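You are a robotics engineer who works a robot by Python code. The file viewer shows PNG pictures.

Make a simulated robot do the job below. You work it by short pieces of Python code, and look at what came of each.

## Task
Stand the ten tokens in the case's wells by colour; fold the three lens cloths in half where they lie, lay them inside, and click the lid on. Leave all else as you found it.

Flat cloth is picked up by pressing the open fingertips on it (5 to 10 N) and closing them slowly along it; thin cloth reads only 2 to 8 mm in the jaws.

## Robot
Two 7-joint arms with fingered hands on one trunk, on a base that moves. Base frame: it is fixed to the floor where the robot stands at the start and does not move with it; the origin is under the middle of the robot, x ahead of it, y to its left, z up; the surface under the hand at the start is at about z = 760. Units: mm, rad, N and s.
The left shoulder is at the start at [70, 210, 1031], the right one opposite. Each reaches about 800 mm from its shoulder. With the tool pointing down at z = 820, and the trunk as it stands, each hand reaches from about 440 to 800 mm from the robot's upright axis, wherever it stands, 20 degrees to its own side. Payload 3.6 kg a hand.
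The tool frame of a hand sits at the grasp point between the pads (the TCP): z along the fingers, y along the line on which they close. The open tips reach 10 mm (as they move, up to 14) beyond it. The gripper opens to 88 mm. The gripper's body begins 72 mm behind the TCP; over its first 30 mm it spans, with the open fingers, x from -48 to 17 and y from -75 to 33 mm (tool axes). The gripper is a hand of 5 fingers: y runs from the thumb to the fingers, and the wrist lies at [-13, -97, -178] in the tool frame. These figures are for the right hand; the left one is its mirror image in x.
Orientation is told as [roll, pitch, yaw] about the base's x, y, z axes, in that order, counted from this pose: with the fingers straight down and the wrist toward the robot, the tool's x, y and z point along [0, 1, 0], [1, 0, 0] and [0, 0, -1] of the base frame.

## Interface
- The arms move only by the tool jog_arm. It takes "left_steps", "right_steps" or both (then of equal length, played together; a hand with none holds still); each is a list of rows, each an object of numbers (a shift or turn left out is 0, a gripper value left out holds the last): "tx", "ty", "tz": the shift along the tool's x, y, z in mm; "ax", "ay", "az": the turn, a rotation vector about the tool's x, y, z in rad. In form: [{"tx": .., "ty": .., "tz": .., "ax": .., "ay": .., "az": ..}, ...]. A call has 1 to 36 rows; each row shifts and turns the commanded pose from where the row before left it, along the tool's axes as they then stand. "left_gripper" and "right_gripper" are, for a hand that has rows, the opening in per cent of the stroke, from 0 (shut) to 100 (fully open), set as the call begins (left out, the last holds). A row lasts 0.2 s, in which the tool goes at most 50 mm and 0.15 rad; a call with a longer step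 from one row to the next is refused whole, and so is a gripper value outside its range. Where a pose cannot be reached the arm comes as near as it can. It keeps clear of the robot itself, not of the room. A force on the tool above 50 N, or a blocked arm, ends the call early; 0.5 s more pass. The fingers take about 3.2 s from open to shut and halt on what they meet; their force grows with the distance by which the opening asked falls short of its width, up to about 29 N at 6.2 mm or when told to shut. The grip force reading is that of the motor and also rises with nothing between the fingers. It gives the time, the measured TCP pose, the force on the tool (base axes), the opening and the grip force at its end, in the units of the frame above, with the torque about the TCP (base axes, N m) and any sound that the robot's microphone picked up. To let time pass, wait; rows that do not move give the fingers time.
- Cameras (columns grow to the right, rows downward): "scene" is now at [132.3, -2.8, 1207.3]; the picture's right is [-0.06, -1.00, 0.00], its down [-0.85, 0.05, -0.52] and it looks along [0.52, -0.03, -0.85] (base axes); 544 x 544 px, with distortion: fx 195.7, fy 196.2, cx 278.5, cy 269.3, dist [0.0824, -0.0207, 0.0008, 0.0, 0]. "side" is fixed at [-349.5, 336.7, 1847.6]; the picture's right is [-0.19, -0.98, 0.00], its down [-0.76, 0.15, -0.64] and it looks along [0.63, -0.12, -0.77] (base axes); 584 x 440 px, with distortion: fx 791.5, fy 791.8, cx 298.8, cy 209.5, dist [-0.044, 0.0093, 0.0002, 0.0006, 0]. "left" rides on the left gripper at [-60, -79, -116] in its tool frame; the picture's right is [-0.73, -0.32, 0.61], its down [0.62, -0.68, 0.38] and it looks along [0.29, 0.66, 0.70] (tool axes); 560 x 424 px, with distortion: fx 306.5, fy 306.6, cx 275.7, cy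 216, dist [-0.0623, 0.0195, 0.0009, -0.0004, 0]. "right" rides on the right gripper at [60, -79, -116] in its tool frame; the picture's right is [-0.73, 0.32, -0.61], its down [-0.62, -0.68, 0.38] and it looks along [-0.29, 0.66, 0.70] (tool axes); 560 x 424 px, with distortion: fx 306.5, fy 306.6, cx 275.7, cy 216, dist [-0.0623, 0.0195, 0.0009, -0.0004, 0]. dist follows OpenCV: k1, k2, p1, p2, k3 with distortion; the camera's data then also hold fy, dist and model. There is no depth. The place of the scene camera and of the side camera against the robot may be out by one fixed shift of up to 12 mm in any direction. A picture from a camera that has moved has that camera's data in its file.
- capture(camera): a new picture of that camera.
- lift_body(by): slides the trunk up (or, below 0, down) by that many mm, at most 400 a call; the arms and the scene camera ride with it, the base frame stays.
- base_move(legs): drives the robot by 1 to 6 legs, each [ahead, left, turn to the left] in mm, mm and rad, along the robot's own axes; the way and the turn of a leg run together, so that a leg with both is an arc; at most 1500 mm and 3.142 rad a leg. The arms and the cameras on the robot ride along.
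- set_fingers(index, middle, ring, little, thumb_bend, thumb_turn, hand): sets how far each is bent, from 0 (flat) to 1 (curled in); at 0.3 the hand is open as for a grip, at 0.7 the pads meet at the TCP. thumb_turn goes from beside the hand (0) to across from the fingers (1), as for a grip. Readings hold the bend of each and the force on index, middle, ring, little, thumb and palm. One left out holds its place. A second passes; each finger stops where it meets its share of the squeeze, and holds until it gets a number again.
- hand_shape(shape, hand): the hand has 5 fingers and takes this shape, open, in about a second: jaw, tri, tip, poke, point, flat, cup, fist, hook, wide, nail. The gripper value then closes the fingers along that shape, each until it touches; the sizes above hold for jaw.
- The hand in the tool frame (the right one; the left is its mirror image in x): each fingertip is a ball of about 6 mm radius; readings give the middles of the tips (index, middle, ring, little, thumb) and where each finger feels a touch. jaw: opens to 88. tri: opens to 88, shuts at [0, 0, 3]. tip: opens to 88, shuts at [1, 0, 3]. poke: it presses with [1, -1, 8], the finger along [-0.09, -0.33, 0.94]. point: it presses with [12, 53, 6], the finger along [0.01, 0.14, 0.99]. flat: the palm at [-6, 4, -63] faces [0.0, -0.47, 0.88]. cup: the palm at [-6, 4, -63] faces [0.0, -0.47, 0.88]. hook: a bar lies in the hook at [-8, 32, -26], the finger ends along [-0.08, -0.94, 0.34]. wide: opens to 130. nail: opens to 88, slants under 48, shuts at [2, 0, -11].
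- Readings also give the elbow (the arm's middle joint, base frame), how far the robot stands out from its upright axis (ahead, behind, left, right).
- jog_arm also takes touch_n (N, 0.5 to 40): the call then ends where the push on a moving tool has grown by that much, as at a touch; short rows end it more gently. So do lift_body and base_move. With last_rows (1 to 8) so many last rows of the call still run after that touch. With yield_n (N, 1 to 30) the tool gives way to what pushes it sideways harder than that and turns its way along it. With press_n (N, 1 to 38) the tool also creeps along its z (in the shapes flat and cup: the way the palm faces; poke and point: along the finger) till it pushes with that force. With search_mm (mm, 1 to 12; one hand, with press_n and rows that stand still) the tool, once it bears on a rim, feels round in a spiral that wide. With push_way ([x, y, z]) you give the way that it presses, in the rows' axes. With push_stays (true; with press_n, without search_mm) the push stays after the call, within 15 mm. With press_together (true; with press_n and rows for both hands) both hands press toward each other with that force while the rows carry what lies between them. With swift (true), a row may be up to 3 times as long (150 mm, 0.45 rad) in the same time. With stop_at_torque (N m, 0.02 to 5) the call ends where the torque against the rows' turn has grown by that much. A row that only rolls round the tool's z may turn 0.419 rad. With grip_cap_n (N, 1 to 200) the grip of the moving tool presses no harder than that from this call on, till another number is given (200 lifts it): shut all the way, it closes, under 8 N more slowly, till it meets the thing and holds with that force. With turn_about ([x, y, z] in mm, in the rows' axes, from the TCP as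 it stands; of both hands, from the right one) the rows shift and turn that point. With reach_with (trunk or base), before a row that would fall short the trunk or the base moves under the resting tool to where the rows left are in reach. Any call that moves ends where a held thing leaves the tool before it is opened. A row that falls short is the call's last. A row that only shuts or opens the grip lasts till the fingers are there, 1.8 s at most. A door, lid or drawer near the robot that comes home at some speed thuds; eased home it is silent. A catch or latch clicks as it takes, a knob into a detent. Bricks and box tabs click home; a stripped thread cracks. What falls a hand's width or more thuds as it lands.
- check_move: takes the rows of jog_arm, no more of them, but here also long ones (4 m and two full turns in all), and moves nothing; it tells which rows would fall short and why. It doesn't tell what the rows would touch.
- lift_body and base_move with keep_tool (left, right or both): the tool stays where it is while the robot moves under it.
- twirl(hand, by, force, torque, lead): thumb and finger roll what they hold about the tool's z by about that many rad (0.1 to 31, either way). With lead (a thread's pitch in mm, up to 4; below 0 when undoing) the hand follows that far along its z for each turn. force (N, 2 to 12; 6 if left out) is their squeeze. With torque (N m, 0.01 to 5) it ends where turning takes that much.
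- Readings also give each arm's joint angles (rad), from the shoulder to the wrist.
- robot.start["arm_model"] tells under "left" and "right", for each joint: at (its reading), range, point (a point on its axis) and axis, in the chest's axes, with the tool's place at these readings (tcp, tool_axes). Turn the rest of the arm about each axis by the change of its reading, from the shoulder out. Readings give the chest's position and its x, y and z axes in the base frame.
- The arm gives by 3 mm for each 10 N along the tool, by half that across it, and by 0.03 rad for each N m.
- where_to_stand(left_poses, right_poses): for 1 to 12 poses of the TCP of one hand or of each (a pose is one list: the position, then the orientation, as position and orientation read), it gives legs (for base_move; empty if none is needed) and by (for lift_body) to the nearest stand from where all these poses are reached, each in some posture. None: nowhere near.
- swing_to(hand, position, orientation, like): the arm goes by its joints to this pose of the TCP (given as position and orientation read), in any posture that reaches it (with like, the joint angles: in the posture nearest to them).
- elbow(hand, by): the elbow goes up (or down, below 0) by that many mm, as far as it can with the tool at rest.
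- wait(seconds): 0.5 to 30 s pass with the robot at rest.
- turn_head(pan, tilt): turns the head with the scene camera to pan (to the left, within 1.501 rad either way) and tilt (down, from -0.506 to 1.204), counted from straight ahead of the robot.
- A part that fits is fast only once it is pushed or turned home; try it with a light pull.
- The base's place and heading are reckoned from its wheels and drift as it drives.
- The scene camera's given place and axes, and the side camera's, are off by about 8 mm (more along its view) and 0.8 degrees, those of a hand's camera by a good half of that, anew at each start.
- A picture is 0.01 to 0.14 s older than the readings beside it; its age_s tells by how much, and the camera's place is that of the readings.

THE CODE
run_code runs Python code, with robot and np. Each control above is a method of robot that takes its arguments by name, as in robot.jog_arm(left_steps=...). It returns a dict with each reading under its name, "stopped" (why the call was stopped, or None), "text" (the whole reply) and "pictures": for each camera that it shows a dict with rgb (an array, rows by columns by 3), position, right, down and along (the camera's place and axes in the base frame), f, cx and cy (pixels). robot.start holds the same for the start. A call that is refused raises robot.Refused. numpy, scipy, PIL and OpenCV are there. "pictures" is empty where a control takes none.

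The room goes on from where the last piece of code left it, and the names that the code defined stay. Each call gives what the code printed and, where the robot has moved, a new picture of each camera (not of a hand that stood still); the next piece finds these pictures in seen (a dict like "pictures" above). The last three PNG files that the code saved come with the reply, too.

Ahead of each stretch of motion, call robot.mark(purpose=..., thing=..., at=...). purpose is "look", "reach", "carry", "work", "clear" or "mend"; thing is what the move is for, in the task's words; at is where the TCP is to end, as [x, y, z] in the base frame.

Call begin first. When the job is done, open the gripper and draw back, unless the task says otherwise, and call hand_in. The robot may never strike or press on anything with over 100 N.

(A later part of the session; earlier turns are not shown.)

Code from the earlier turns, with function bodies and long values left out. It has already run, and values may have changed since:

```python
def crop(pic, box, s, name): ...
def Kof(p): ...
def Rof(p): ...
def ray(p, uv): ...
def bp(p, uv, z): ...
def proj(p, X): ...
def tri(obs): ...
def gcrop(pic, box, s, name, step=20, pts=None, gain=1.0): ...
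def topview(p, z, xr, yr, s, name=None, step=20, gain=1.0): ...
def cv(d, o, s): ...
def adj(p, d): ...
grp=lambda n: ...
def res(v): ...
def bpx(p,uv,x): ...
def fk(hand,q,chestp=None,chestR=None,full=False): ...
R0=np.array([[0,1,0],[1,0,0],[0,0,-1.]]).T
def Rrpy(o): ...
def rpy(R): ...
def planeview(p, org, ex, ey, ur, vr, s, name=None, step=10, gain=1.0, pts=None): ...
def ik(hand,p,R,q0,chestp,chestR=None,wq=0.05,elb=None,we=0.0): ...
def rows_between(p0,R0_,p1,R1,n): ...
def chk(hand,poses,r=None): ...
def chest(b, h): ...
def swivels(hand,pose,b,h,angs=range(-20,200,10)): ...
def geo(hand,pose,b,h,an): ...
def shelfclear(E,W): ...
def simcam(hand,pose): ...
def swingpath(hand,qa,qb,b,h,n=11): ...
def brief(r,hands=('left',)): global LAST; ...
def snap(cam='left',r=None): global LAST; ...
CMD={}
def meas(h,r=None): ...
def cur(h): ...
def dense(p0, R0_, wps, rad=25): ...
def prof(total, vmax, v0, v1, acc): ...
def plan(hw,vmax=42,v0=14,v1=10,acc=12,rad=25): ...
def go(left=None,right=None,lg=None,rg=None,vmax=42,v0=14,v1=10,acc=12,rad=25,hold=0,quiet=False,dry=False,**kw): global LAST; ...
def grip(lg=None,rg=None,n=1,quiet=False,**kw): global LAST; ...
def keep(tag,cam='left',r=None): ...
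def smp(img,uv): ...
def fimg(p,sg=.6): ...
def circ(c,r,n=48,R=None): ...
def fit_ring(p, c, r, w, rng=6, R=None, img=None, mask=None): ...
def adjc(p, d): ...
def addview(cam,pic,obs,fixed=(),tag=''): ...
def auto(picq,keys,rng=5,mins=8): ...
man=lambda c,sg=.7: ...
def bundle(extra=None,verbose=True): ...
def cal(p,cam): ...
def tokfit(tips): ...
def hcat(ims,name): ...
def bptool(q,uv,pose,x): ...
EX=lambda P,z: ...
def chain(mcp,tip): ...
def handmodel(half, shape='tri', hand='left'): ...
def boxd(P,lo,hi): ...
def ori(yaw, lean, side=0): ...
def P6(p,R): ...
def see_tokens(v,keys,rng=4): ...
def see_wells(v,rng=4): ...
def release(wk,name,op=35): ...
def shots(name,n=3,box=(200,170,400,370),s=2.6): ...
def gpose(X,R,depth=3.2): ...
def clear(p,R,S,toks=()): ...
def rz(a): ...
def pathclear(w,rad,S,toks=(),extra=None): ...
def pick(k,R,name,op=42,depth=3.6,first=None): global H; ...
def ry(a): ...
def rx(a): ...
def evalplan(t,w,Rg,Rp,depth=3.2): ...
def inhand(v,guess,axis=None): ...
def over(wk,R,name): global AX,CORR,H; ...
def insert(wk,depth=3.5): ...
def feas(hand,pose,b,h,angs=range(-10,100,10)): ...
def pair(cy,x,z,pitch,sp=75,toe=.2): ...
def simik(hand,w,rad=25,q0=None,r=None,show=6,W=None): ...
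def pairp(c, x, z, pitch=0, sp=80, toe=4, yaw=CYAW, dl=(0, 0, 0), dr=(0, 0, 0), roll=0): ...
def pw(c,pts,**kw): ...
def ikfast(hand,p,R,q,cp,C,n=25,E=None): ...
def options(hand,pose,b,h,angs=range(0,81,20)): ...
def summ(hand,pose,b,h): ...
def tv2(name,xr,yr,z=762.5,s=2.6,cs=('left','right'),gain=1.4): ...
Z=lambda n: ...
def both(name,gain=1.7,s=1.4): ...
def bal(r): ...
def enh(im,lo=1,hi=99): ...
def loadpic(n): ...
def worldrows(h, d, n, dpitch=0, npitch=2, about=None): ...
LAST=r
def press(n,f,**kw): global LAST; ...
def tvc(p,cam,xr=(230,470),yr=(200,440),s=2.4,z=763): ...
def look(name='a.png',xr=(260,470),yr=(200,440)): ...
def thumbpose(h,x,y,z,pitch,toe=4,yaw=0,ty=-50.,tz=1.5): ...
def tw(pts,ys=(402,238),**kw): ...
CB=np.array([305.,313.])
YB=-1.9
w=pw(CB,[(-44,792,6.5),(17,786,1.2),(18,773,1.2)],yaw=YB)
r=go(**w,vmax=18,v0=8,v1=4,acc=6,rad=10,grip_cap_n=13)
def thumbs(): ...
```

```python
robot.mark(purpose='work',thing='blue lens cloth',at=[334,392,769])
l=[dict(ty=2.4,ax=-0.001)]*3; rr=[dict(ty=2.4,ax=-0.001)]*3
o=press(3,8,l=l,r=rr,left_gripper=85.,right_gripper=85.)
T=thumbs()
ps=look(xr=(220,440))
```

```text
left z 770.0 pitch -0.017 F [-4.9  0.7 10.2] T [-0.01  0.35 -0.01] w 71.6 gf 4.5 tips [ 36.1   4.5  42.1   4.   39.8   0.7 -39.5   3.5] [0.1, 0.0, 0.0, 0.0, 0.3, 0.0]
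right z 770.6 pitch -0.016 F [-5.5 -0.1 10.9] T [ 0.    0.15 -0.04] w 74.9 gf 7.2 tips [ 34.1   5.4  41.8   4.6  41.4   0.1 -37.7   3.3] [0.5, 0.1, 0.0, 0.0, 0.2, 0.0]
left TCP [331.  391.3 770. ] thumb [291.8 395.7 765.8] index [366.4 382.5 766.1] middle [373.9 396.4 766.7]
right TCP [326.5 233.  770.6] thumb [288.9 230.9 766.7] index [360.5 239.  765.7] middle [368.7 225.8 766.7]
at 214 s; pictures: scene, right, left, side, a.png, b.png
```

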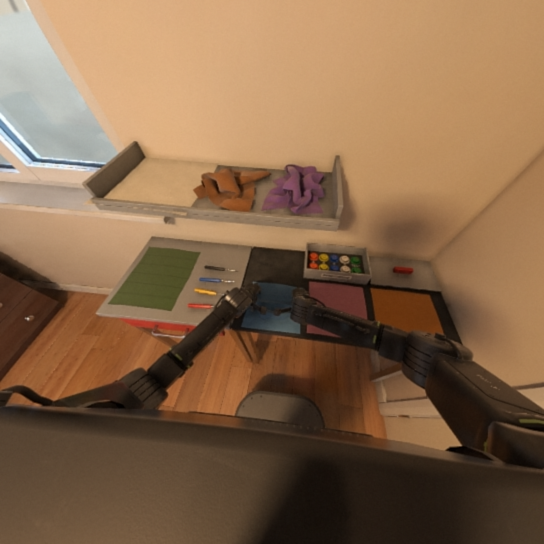

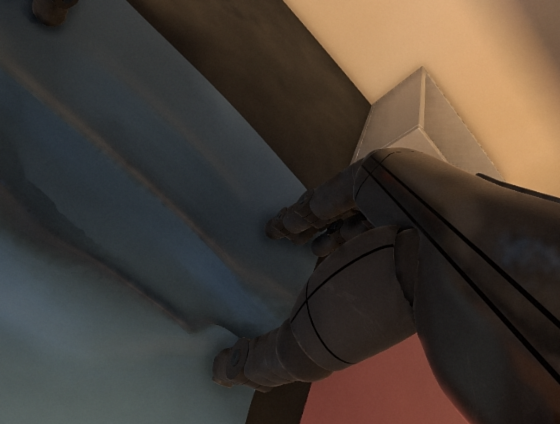

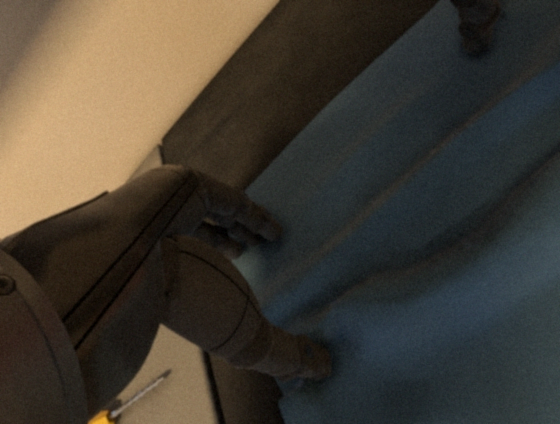

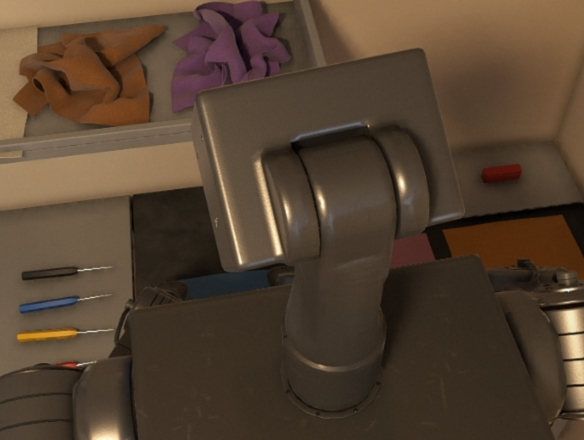

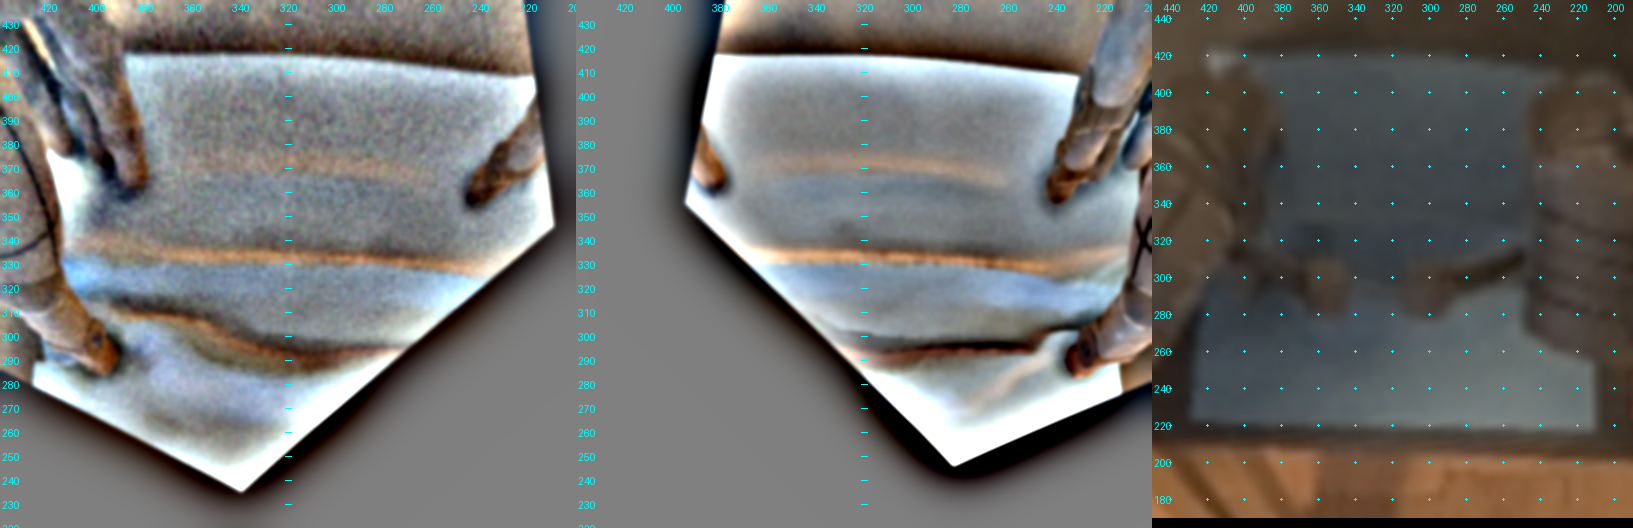

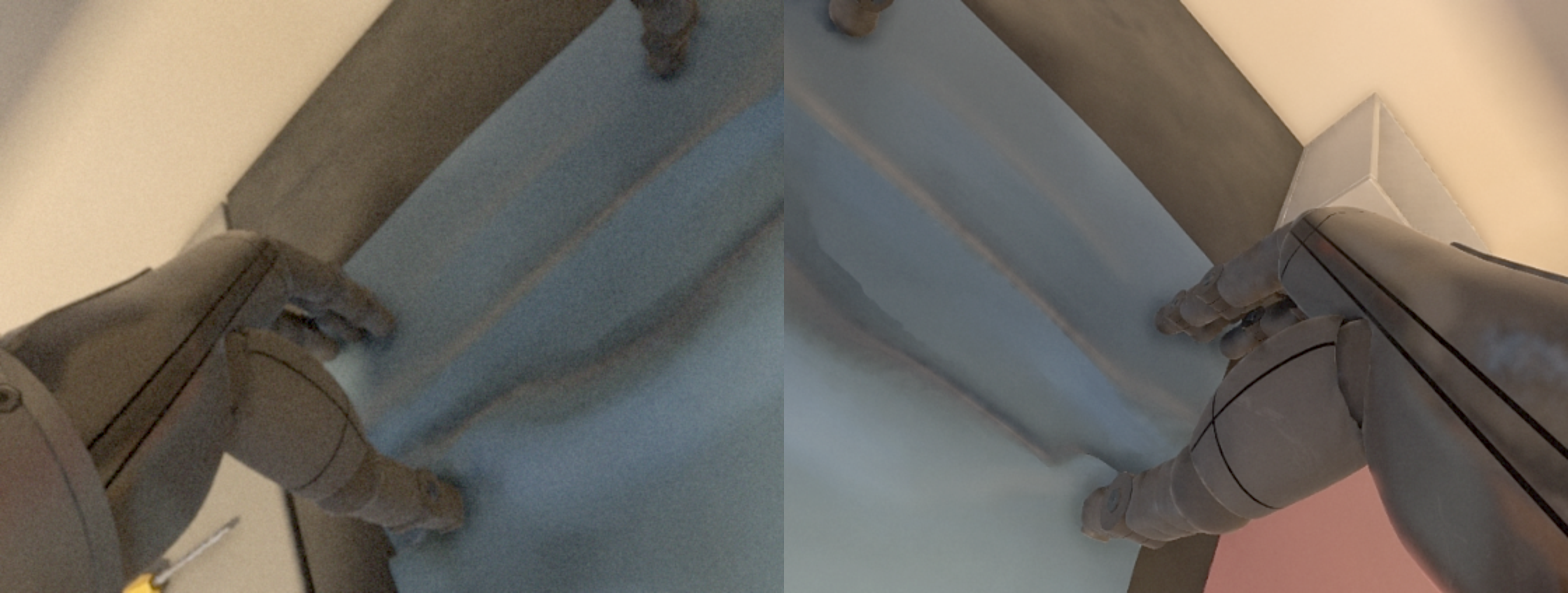

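```python
CMD.clear()
def hp(h,x,y,z,pitch,toe=4,yaw=YB): return P6(np.array([x,y,z],float),rz(yaw)@ry(pitch)@rz(-toe if h=='left' else toe)@R0)
w=dict(left=[hp('left',329,391.6,781,1.2),hp('left',313,393.5,781,1.2),hp('left',313,393.5,773,1.2)],
       right=[hp('right',324.5,233,781,1.2),hp('right',308.5,232,781,1.2),hp('right',308.5,232,773,1.2)])
robot.mark(purpose='reach',thing='blue lens cloth',at=[313,393,769])
r=go(**w,lg=34,rg=32,vmax=4,v0=5,v1=4,acc=3,rad=5,grip_cap_n=15)
B0={h:(np.array(r[h+'_contact_force']),np.array(r[h+'_wrist_torque'])) for h in ('left','right')}
T=thumbs()
ps=look(xr=(220,440))
```

```text
t 215.2 stopped=stopped in row 4 (left hand): the held thing left the tool; the commanded pose is now the measured one
 left p [329.9, 391.6, 775.4] o [-0.002, -0.035, -0.105] F [0.4, 0.6, 0.3] T [-0.06, 0.07, -0.08] w 36.0 gf 8.6 ff [0.0, 0.1, 0.1, 0.0, 0.0, 0.1]
   q [0.093, 0.321, -0.564, 1.595, -0.026, -0.899, 0.569] elb [-25.0, 556.0, 997.0]
 right p [325.6, 232.2, 775.3] o [-0.002, -0.026, 0.04] F [0.1, 0.2, 0.2] T [-0.04, 0.03, -0.01] w 26.6 gf 10.3 ff [0.0, 0.0, 0.1, 0.0, 0.0, 0.0]
   q [0.625, 0.368, -1.428, 1.482, 0.007, -1.089, 1.403] elb [100.0, -30.0, 1052.0]
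  left joints allow a turn about the tool's z of: [2.443, -1.047] | right joints allow a turn about the tool's z of: [0.524, -1.047] | stopped in row 4 (left hand): the held thing left the tool; the commanded pose is now the measured one
left TCP [329.9 391.6 775.4] thumb [309.  393.4 773.1] index [350.6 384.7 773.3] middle [358.6 398.  774. ]
right TCP [325.6 232.2 775.3] thumb [323.9 234.3 778.7] index [338.7 236.4 774.6] middle [345.9 224.2 774.1]
at 215 s; pictures: scene, right, left, side, a.png, b.png
```

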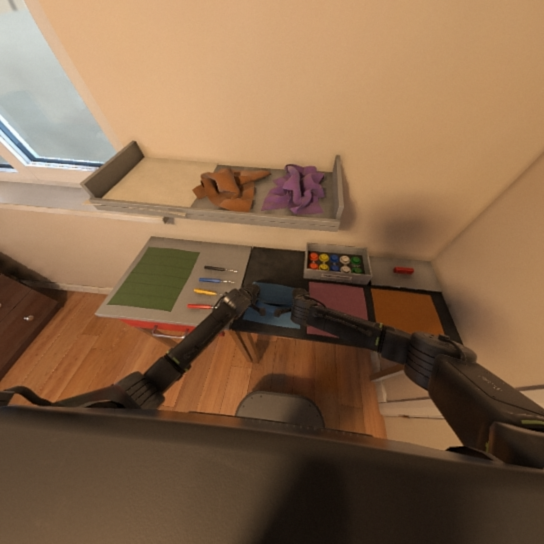

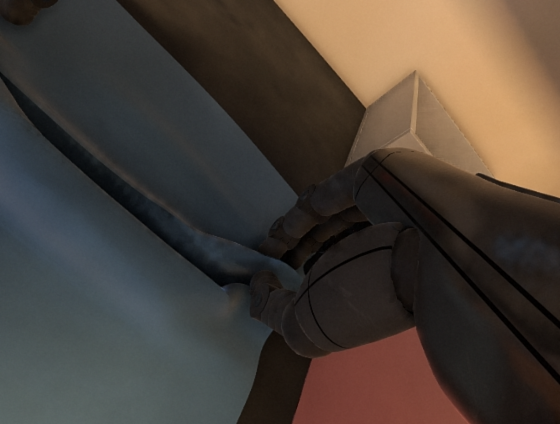

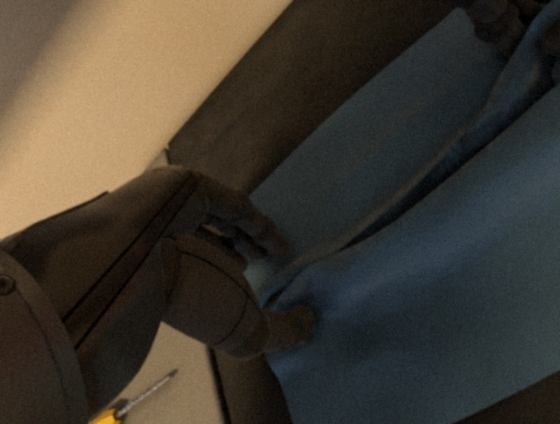

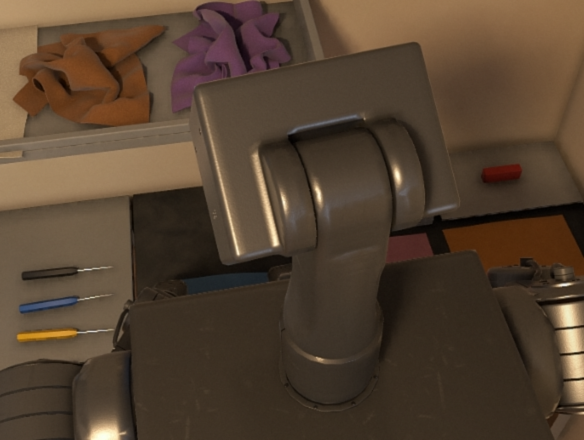

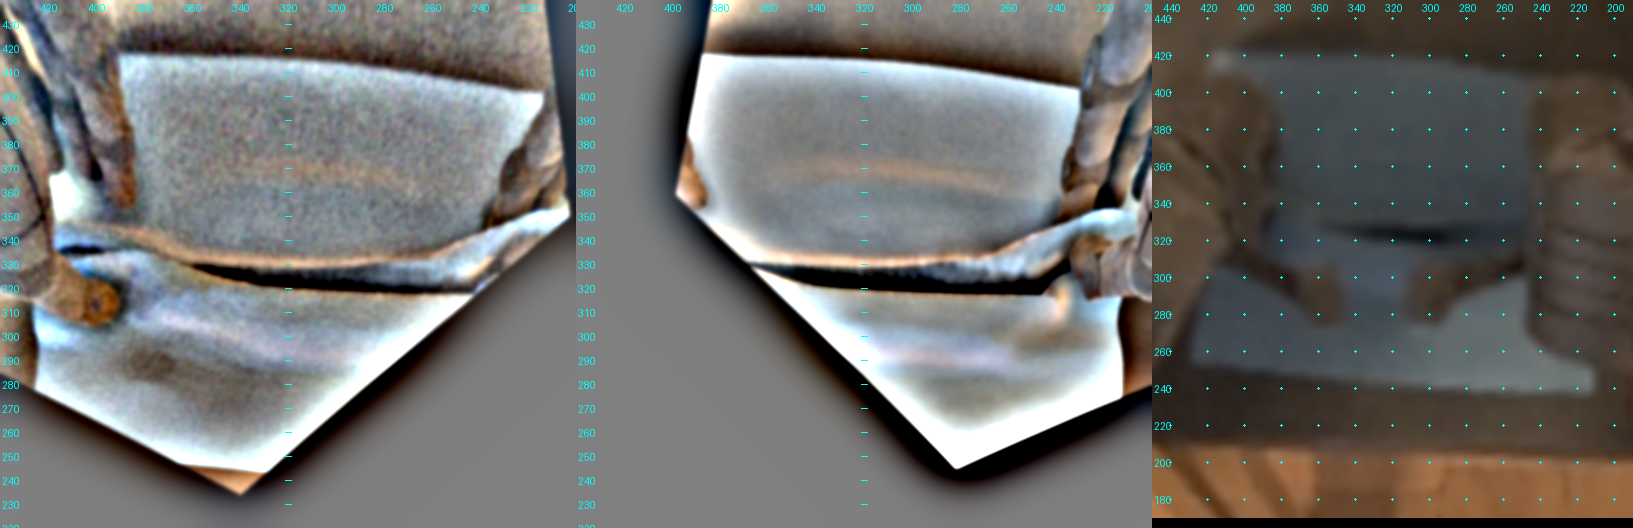

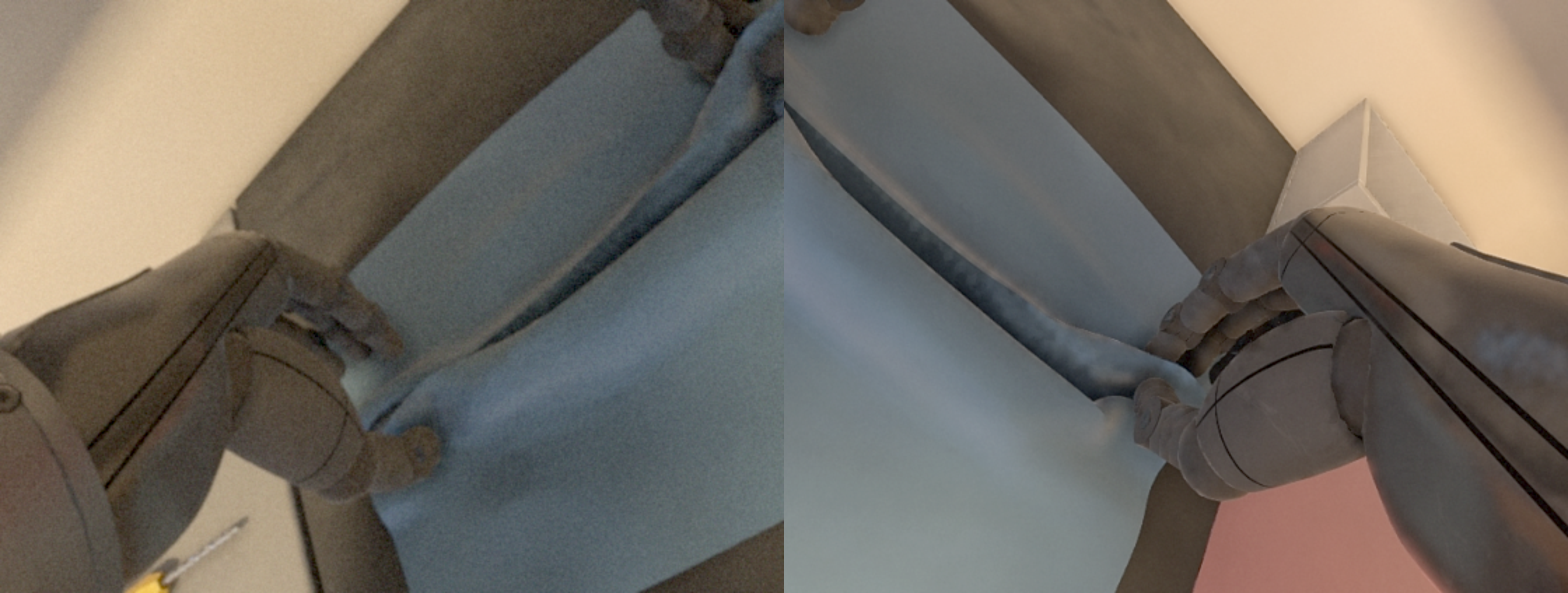

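```python
CMD.clear()
robot.mark(purpose='mend',thing='blue lens cloth',at=[280,393,774])
w=dict(left=[hp('left',331,391.6,797,2.5)],right=[hp('right',327,232,797,2.5)])
w2=tw([((287,280),789,7),((287,280),771.5,7)],ys=(394,236),yaw=YB)
w={h:w[h]+w2[h] for h in w}
r=go(**w,lg=100,rg=100,vmax=6,v0=8,v1=5,acc=3,rad=8)
B0={h:(np.array(r[h+'_contact_force']),np.array(r[h+'_wrist_torque'])) for h in ('left','right')}
T=thumbs()
ps=look(xr=(220,440))
```

```text
t 218.0 stopped=None
 left p [336.1, 388.8, 778.9] o [0.009, -0.121, -0.106] F [1.2, 0.3, 0.2] T [-0.01, 0.12, -0.07] w 81.4 gf 0.0 ff [0.0, 0.0, 0.0, 0.1, 0.1, 0.0]
   q [0.061, 0.305, -0.55, 1.6, -0.124, -0.82, 0.606] elb [-34.0, 551.0, 995.0]
 right p [329.3, 237.9, 778.6] o [-0.005, -0.122, 0.038] F [0.2, 0.2, 0.9] T [-0.06, 0.1, -0.02] w 81.4 gf 0.2 ff [0.0, 0.0, 0.1, 0.0, 0.0, 0.0]
   q [0.59, 0.356, -1.426, 1.487, -0.14, -1.091, 1.464] elb [92.0, -27.0, 1045.0]
  left joints allow a turn about the tool's z of: [3.665, -0.873] | right joints allow a turn about the tool's z of: [0.524, -1.396]
left TCP [336.1 388.8 778.9] thumb [286.7 393.8 771.6] index [382.9 378.4 782.1] middle [387.5 392.1 780.5]
right TCP [329.3 237.9 778.6] thumb [279.9 236.4 771.1] index [377.2 244.8 780.7] middle [379.9 231.  781.1]
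at 218 s; pictures: scene, right, left, side, a.png, b.png
```

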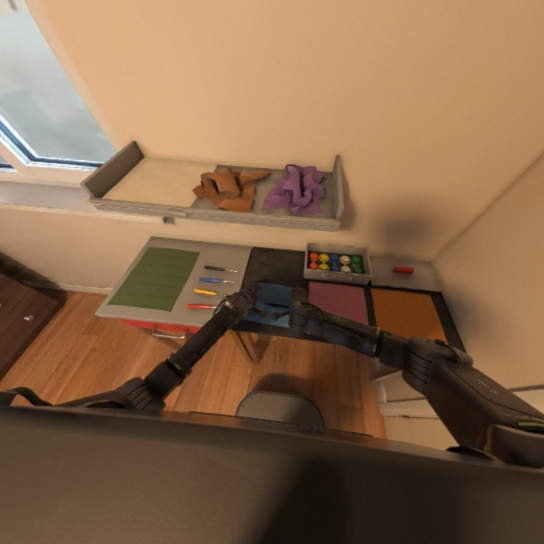

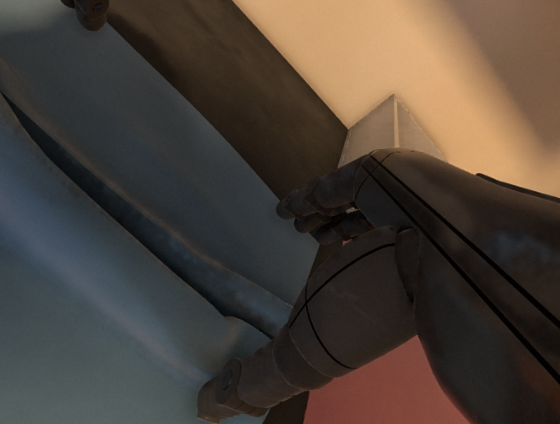

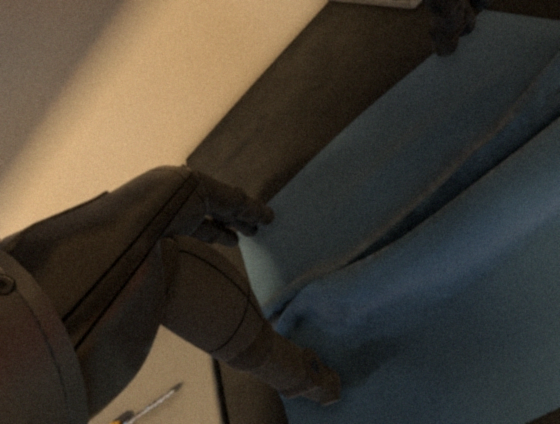

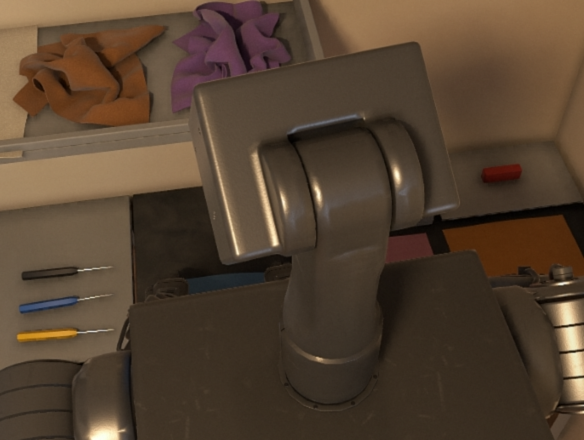

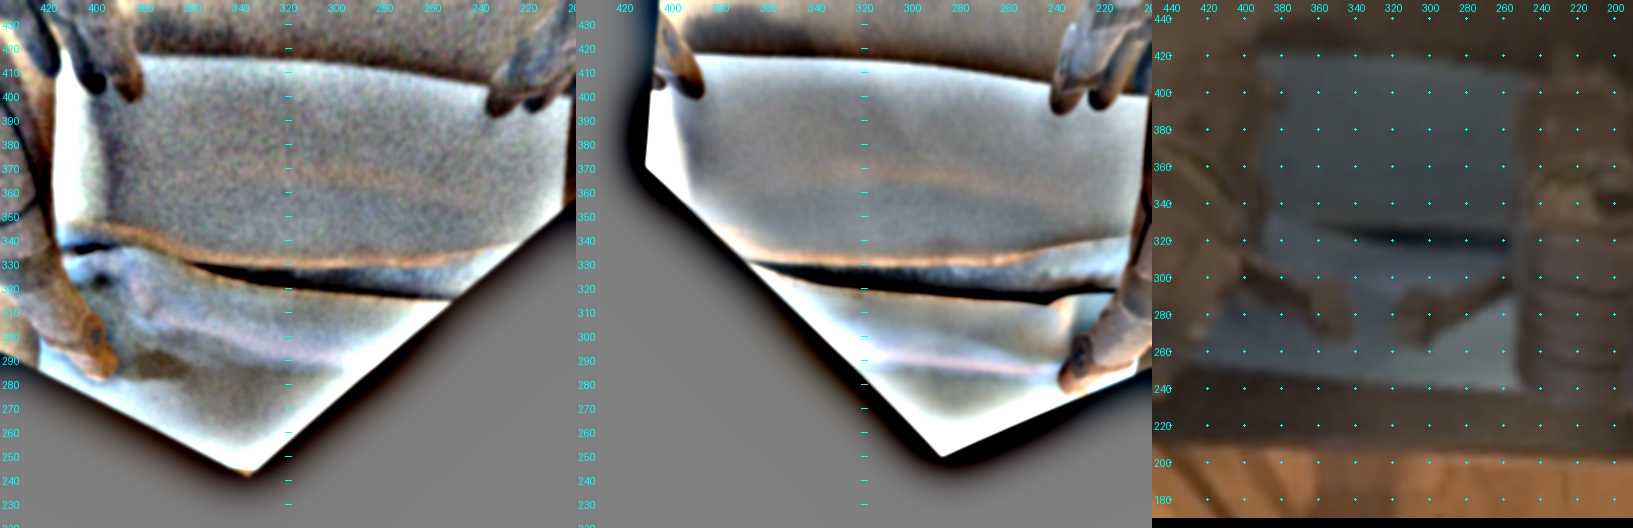

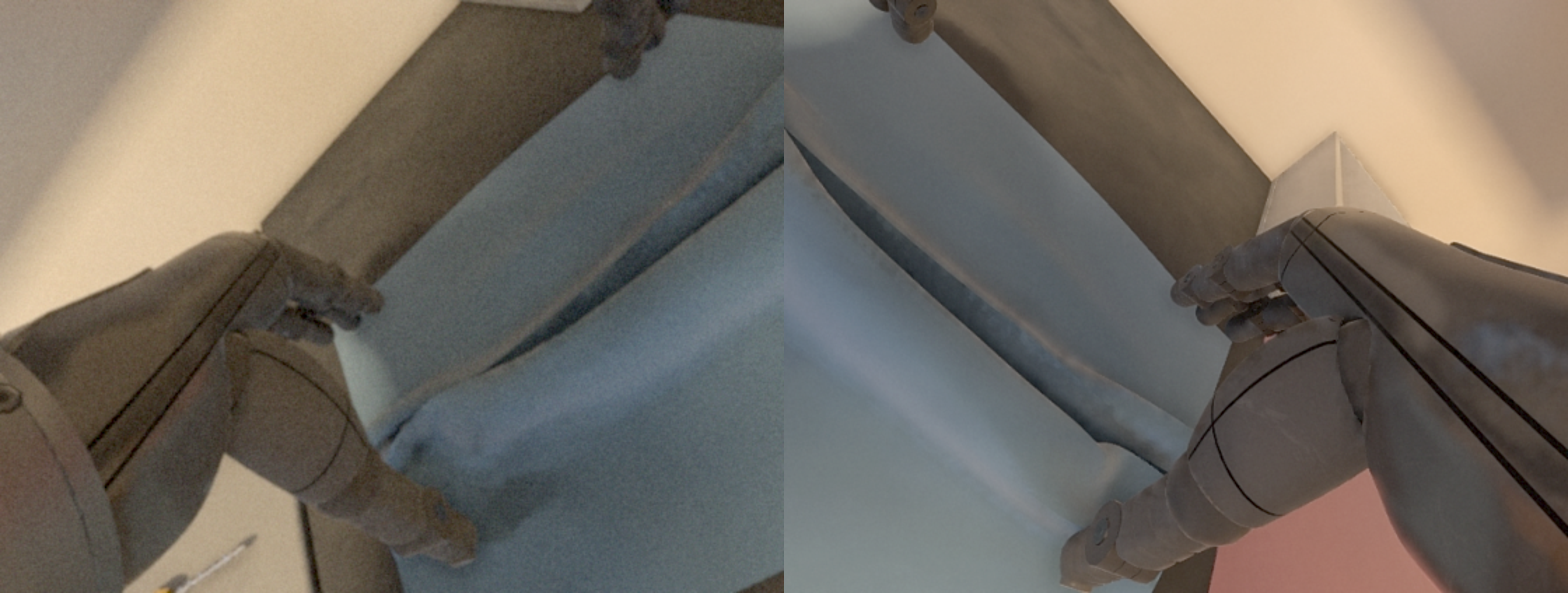

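```python
def wr(h,d,n): return worldrows(h,d,n)
l=wr('left',(0,0,-5.5),2)+wr('left',(-57,5,0),8)
rr=wr('right',(0,0,-5),2)+wr('right',(-57,-3,0),8)
o=press(3,4,l=l,r=rr)
T=thumbs()
ps=look(xr=(200,440))
```

```text
left z 772.4 pitch -0.113 F [3.6 0.4 9.8] T [ 0.    0.33 -0.05] w 82.1 gf 0.1 tips [ 47.7   2.5  50.6   4.6  50.    0.5 -46.3   0.3] [0.1, 0.0, 0.0, 0.0, 0.5, 0.0]
right z 772.7 pitch -0.117 F [5.3 0.3 6.6] T [0.04 0.32 0.  ] w 85.0 gf 0.2 tips [ 48.    3.7  50.2   3.7  50.   -0.4 -50.    1.4] [0.0, 0.0, 0.2, 0.0, 0.8, 0.0]
left TCP [281.3 394.2 772.4] thumb [235.4 397.7 766.9] index [328.1 383.8 775.2] middle [332.7 397.5 773.6]
right TCP [274.1 234.9 772.7] thumb [224.6 233.5 765.5] index [322.  241.8 774.6] middle [324.7 228.  774.9]
at 223 s; pictures: scene, right, left, side, a.png, b.png
```

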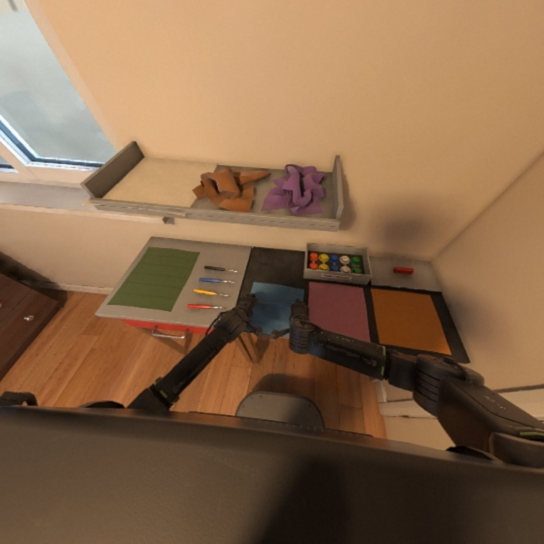

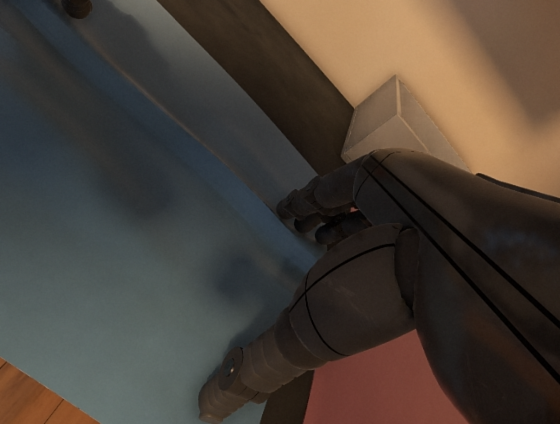

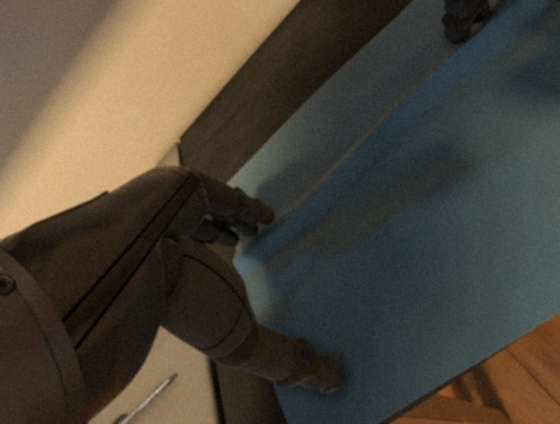

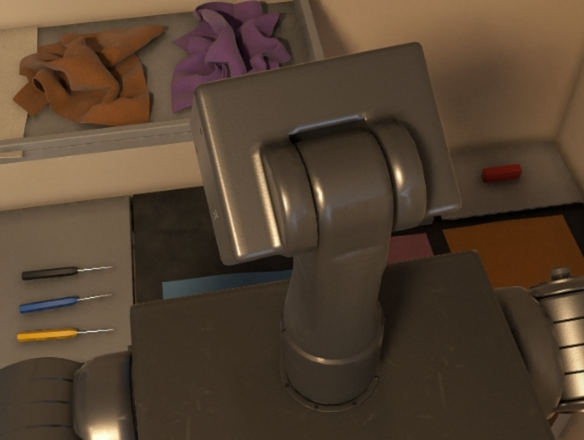

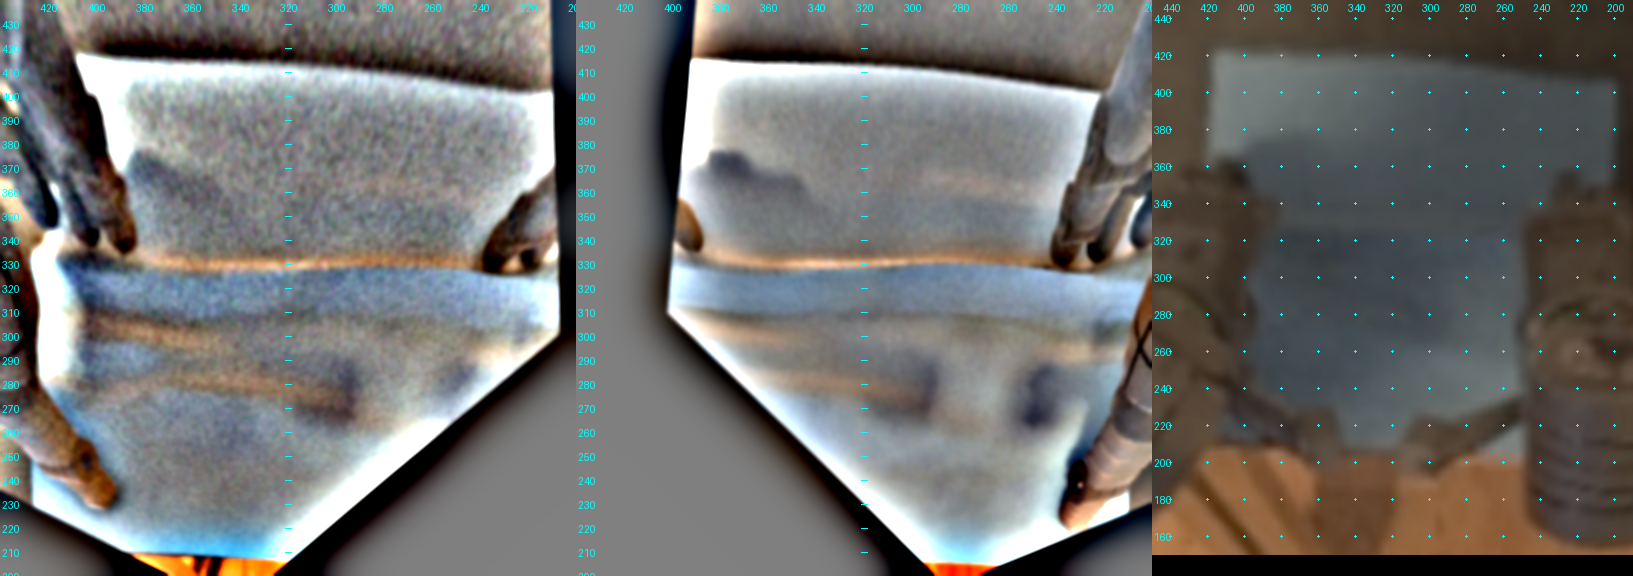

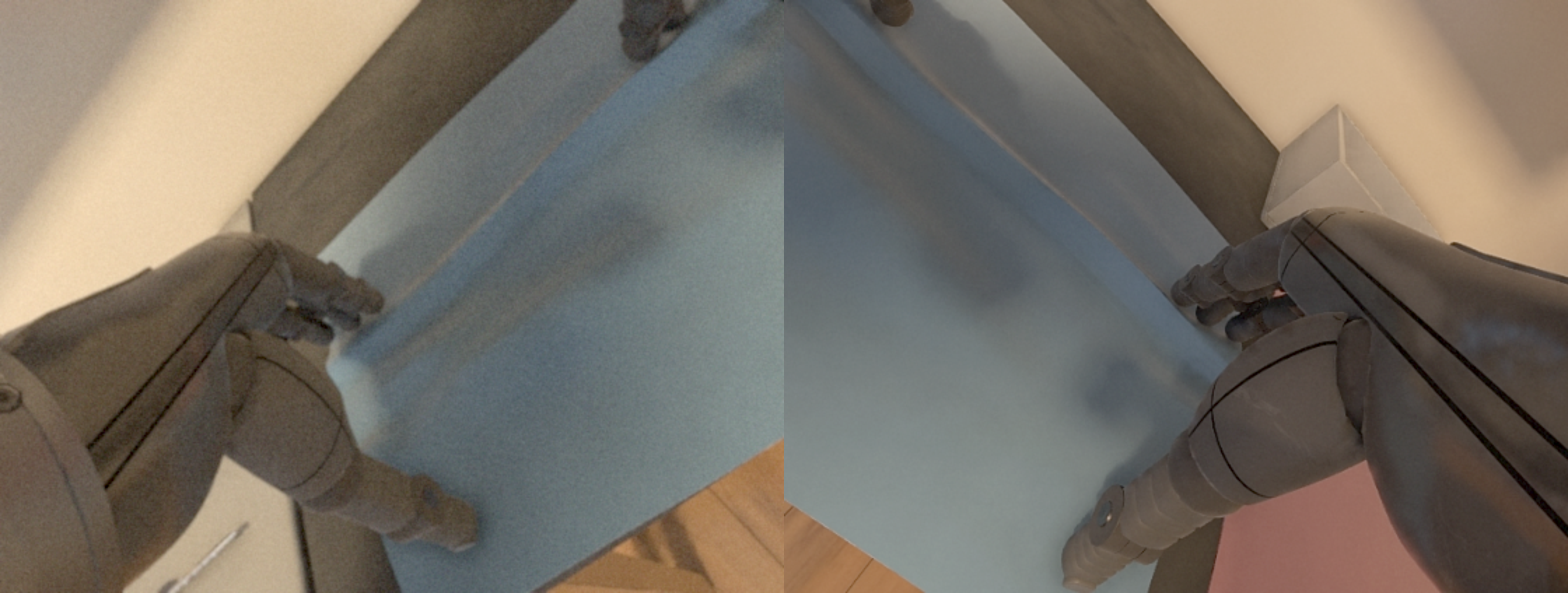

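```python
robot.mark(purpose='work',thing='blue lens cloth',at=[302,394,773])
o=press(3,4.5,l=wr('left',(19,0,0.5),5),r=wr('right',(24,0,0),5))
T=thumbs()
ps=look(xr=(200,440))
```

```text
left z 771.6 pitch -0.117 F [-2.2  1.1  2.5] T [-0.01  0.04 -0.04] w 81.7 gf 0.1 tips [ 47.7   2.5  50.6   4.6  50.    0.5 -52.4  -1.3] [0.0, 0.0, 0.0, 0.0, 0.4, 0.1]
right z 771.9 pitch -0.12 F [-0.7  0.2  0.2] T [ 0.01 -0.05 -0.03] w 85.0 gf 0.1 tips [ 48.    3.7  50.2   3.7  50.   -0.4 -56.8  -0.7] [0.0, 0.1, 0.1, 0.0, 0.0, 0.0]
left TCP [298.4 393.8 771.6] thumb [246.2 396.4 766.7] index [345.2 383.4 774.6] middle [349.8 397.1 773. ]
right TCP [296.8 234.8 771.9] thumb [240.3 233.3 765.8] index [344.7 241.7 773.9] middle [347.4 227.9 774.3]
at 224 s; pictures: scene, right, left, side, a.png, b.png
```

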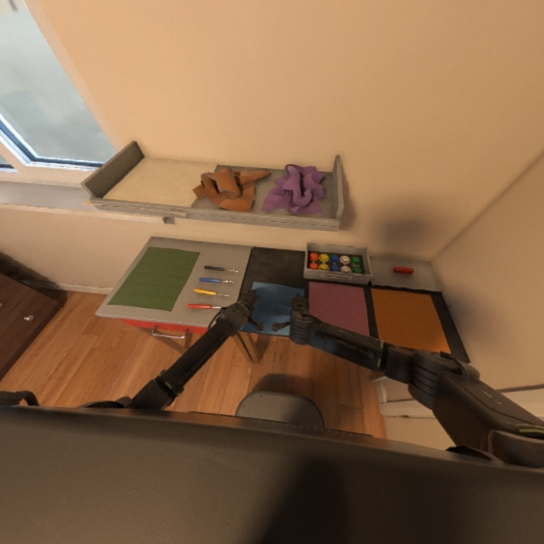

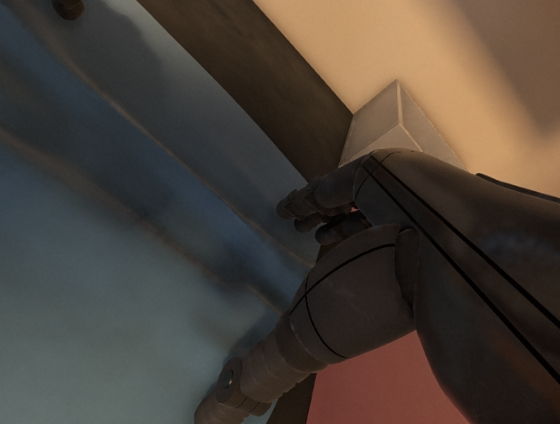

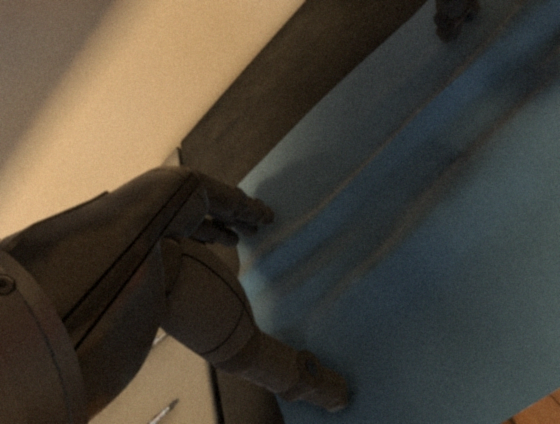

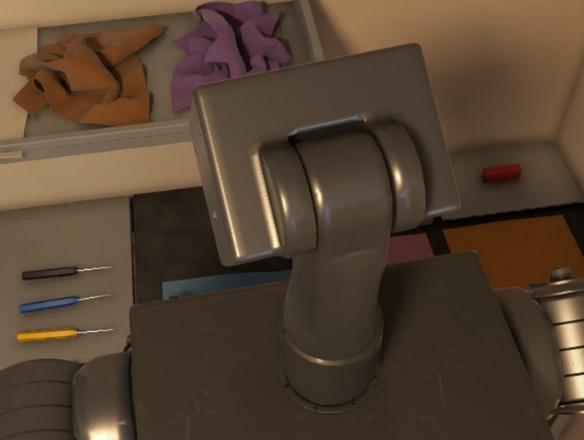

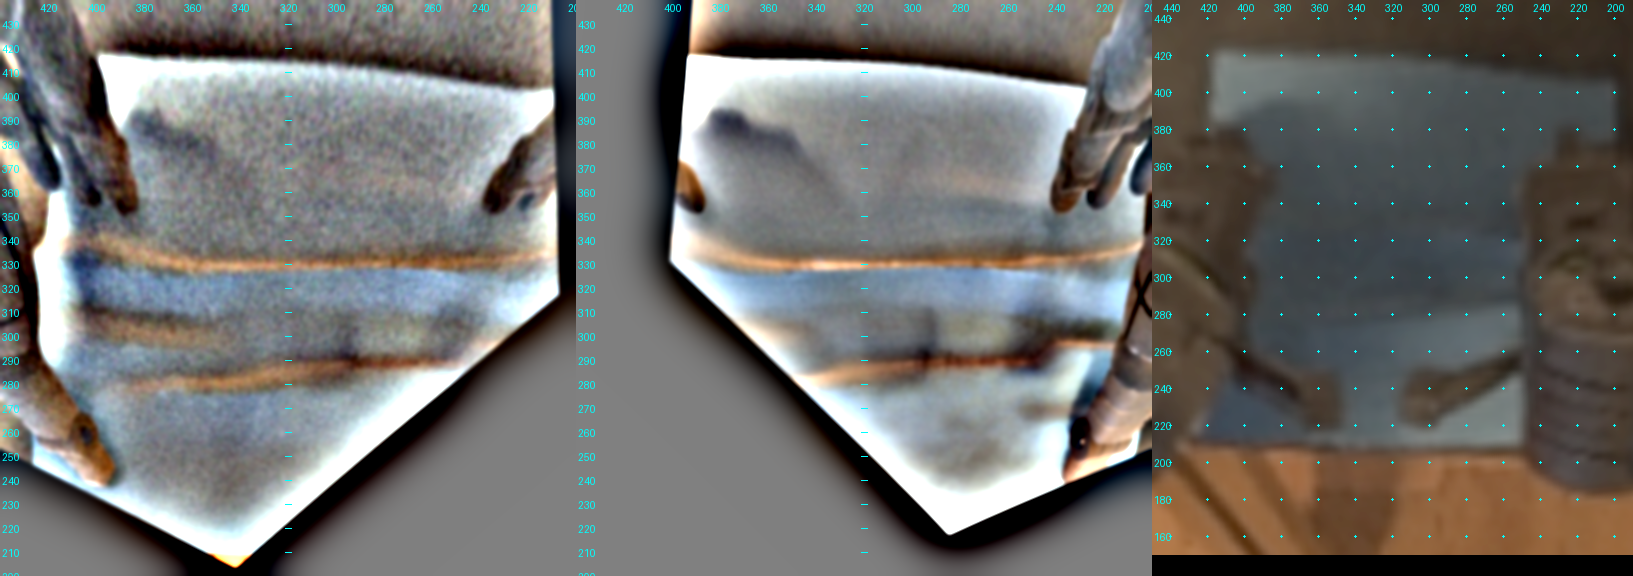

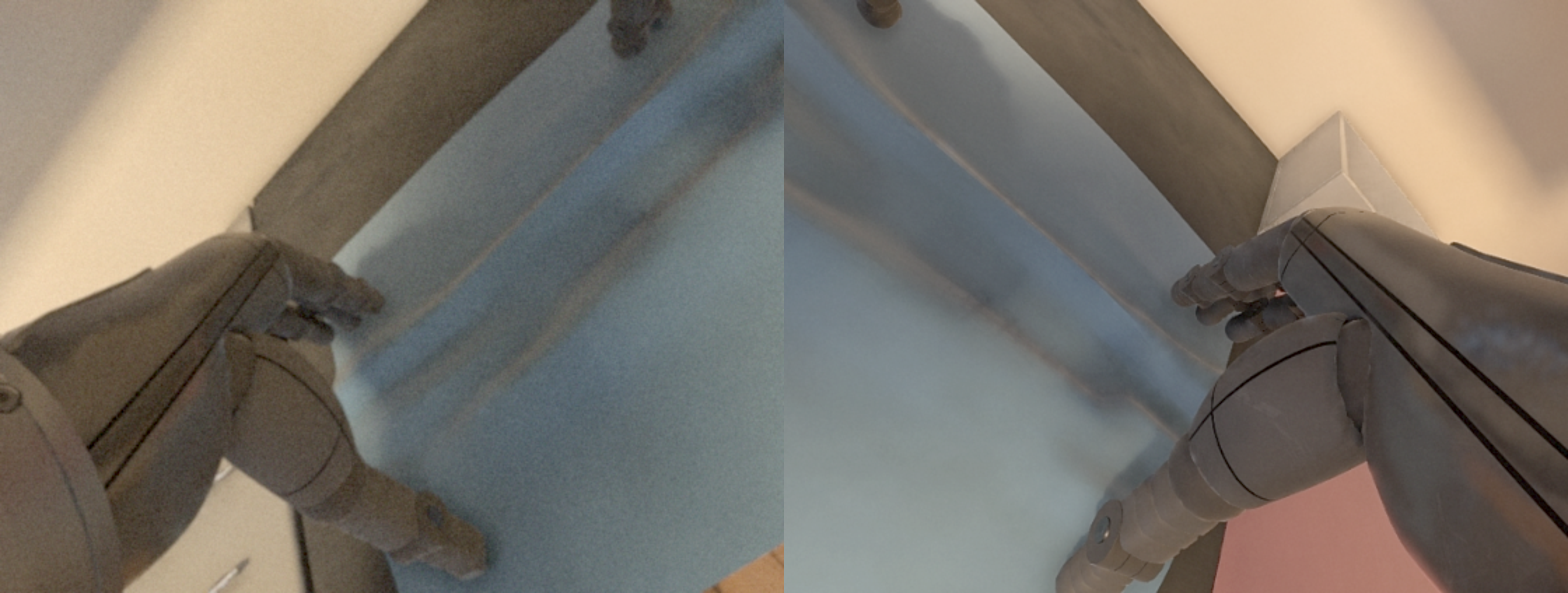

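```python
CMD.clear(); YB=-3.0
robot.mark(purpose='reach',thing='blue lens cloth',at=[312,393,770])
w=dict(left=[hp('left',299,393.8,790,6),hp('left',312,393,786,3.3),hp('left',312,393,774.5,3.3)],
       right=[hp('right',297,234.8,790,6),hp('right',302,232,786,3.3),hp('right',302,232,774.5,3.3)])
for h in w:
    for k in w[h]: pass
w=dict(left=[hp('left',299,393.8,790,6,yaw=YB),hp('left',312,393,786,3.3,yaw=YB)],right=[hp('right',297,234.8,790,6,yaw=YB),hp('right',302,232,786,3.3,yaw=YB)])
r=go(**w,lg=41,rg=41,vmax=6,v0=7,v1=3,acc=3,rad=8,hold=1)
T=thumbs()
ps=look(xr=(220,440))
```

```text
t 226.2 stopped=None
 left p [312.6, 392.9, 785.5] o [0.005, -0.061, -0.124] F [0.6, 0.9, 0.3] T [-0.11, 0.1, -0.11] w 36.0 gf 0.1 ff [0.0, 0.0, 0.0, 0.0, 0.1, 0.0]
   q [0.021, 0.344, -0.545, 1.696, -0.054, -0.906, 0.562] elb [-46.0, 563.0, 997.0]
 right p [302.2, 232.3, 785.9] o [-0.01, -0.059, 0.017] F [0.2, 0.2, 0.4] T [-0.05, 0.07, -0.02] w 37.1 gf 0.0 ff [0.0, 0.0, 0.0, 0.1, 0.0, 0.0]
   q [0.543, 0.393, -1.382, 1.599, -0.096, -1.183, 1.412] elb [80.0, -38.0, 1041.0]
  left joints allow a turn about the tool's z of: [3.665, -0.873] | right joints allow a turn about the tool's z of: [0.349, -1.396]
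left TCP [312.6 392.9 785.5] thumb [288.7 395.7 780.7] index [335.9 385.  783.9] middle [338.5 398.8 784. ]
right TCP [302.2 232.3 785.9] thumb [278.  232.7 781.9] index [326.2 237.5 784.5] middle [326.3 224.  784.5]
at 226 s; pictures: scene, right, left, side, a.png, b.png
```

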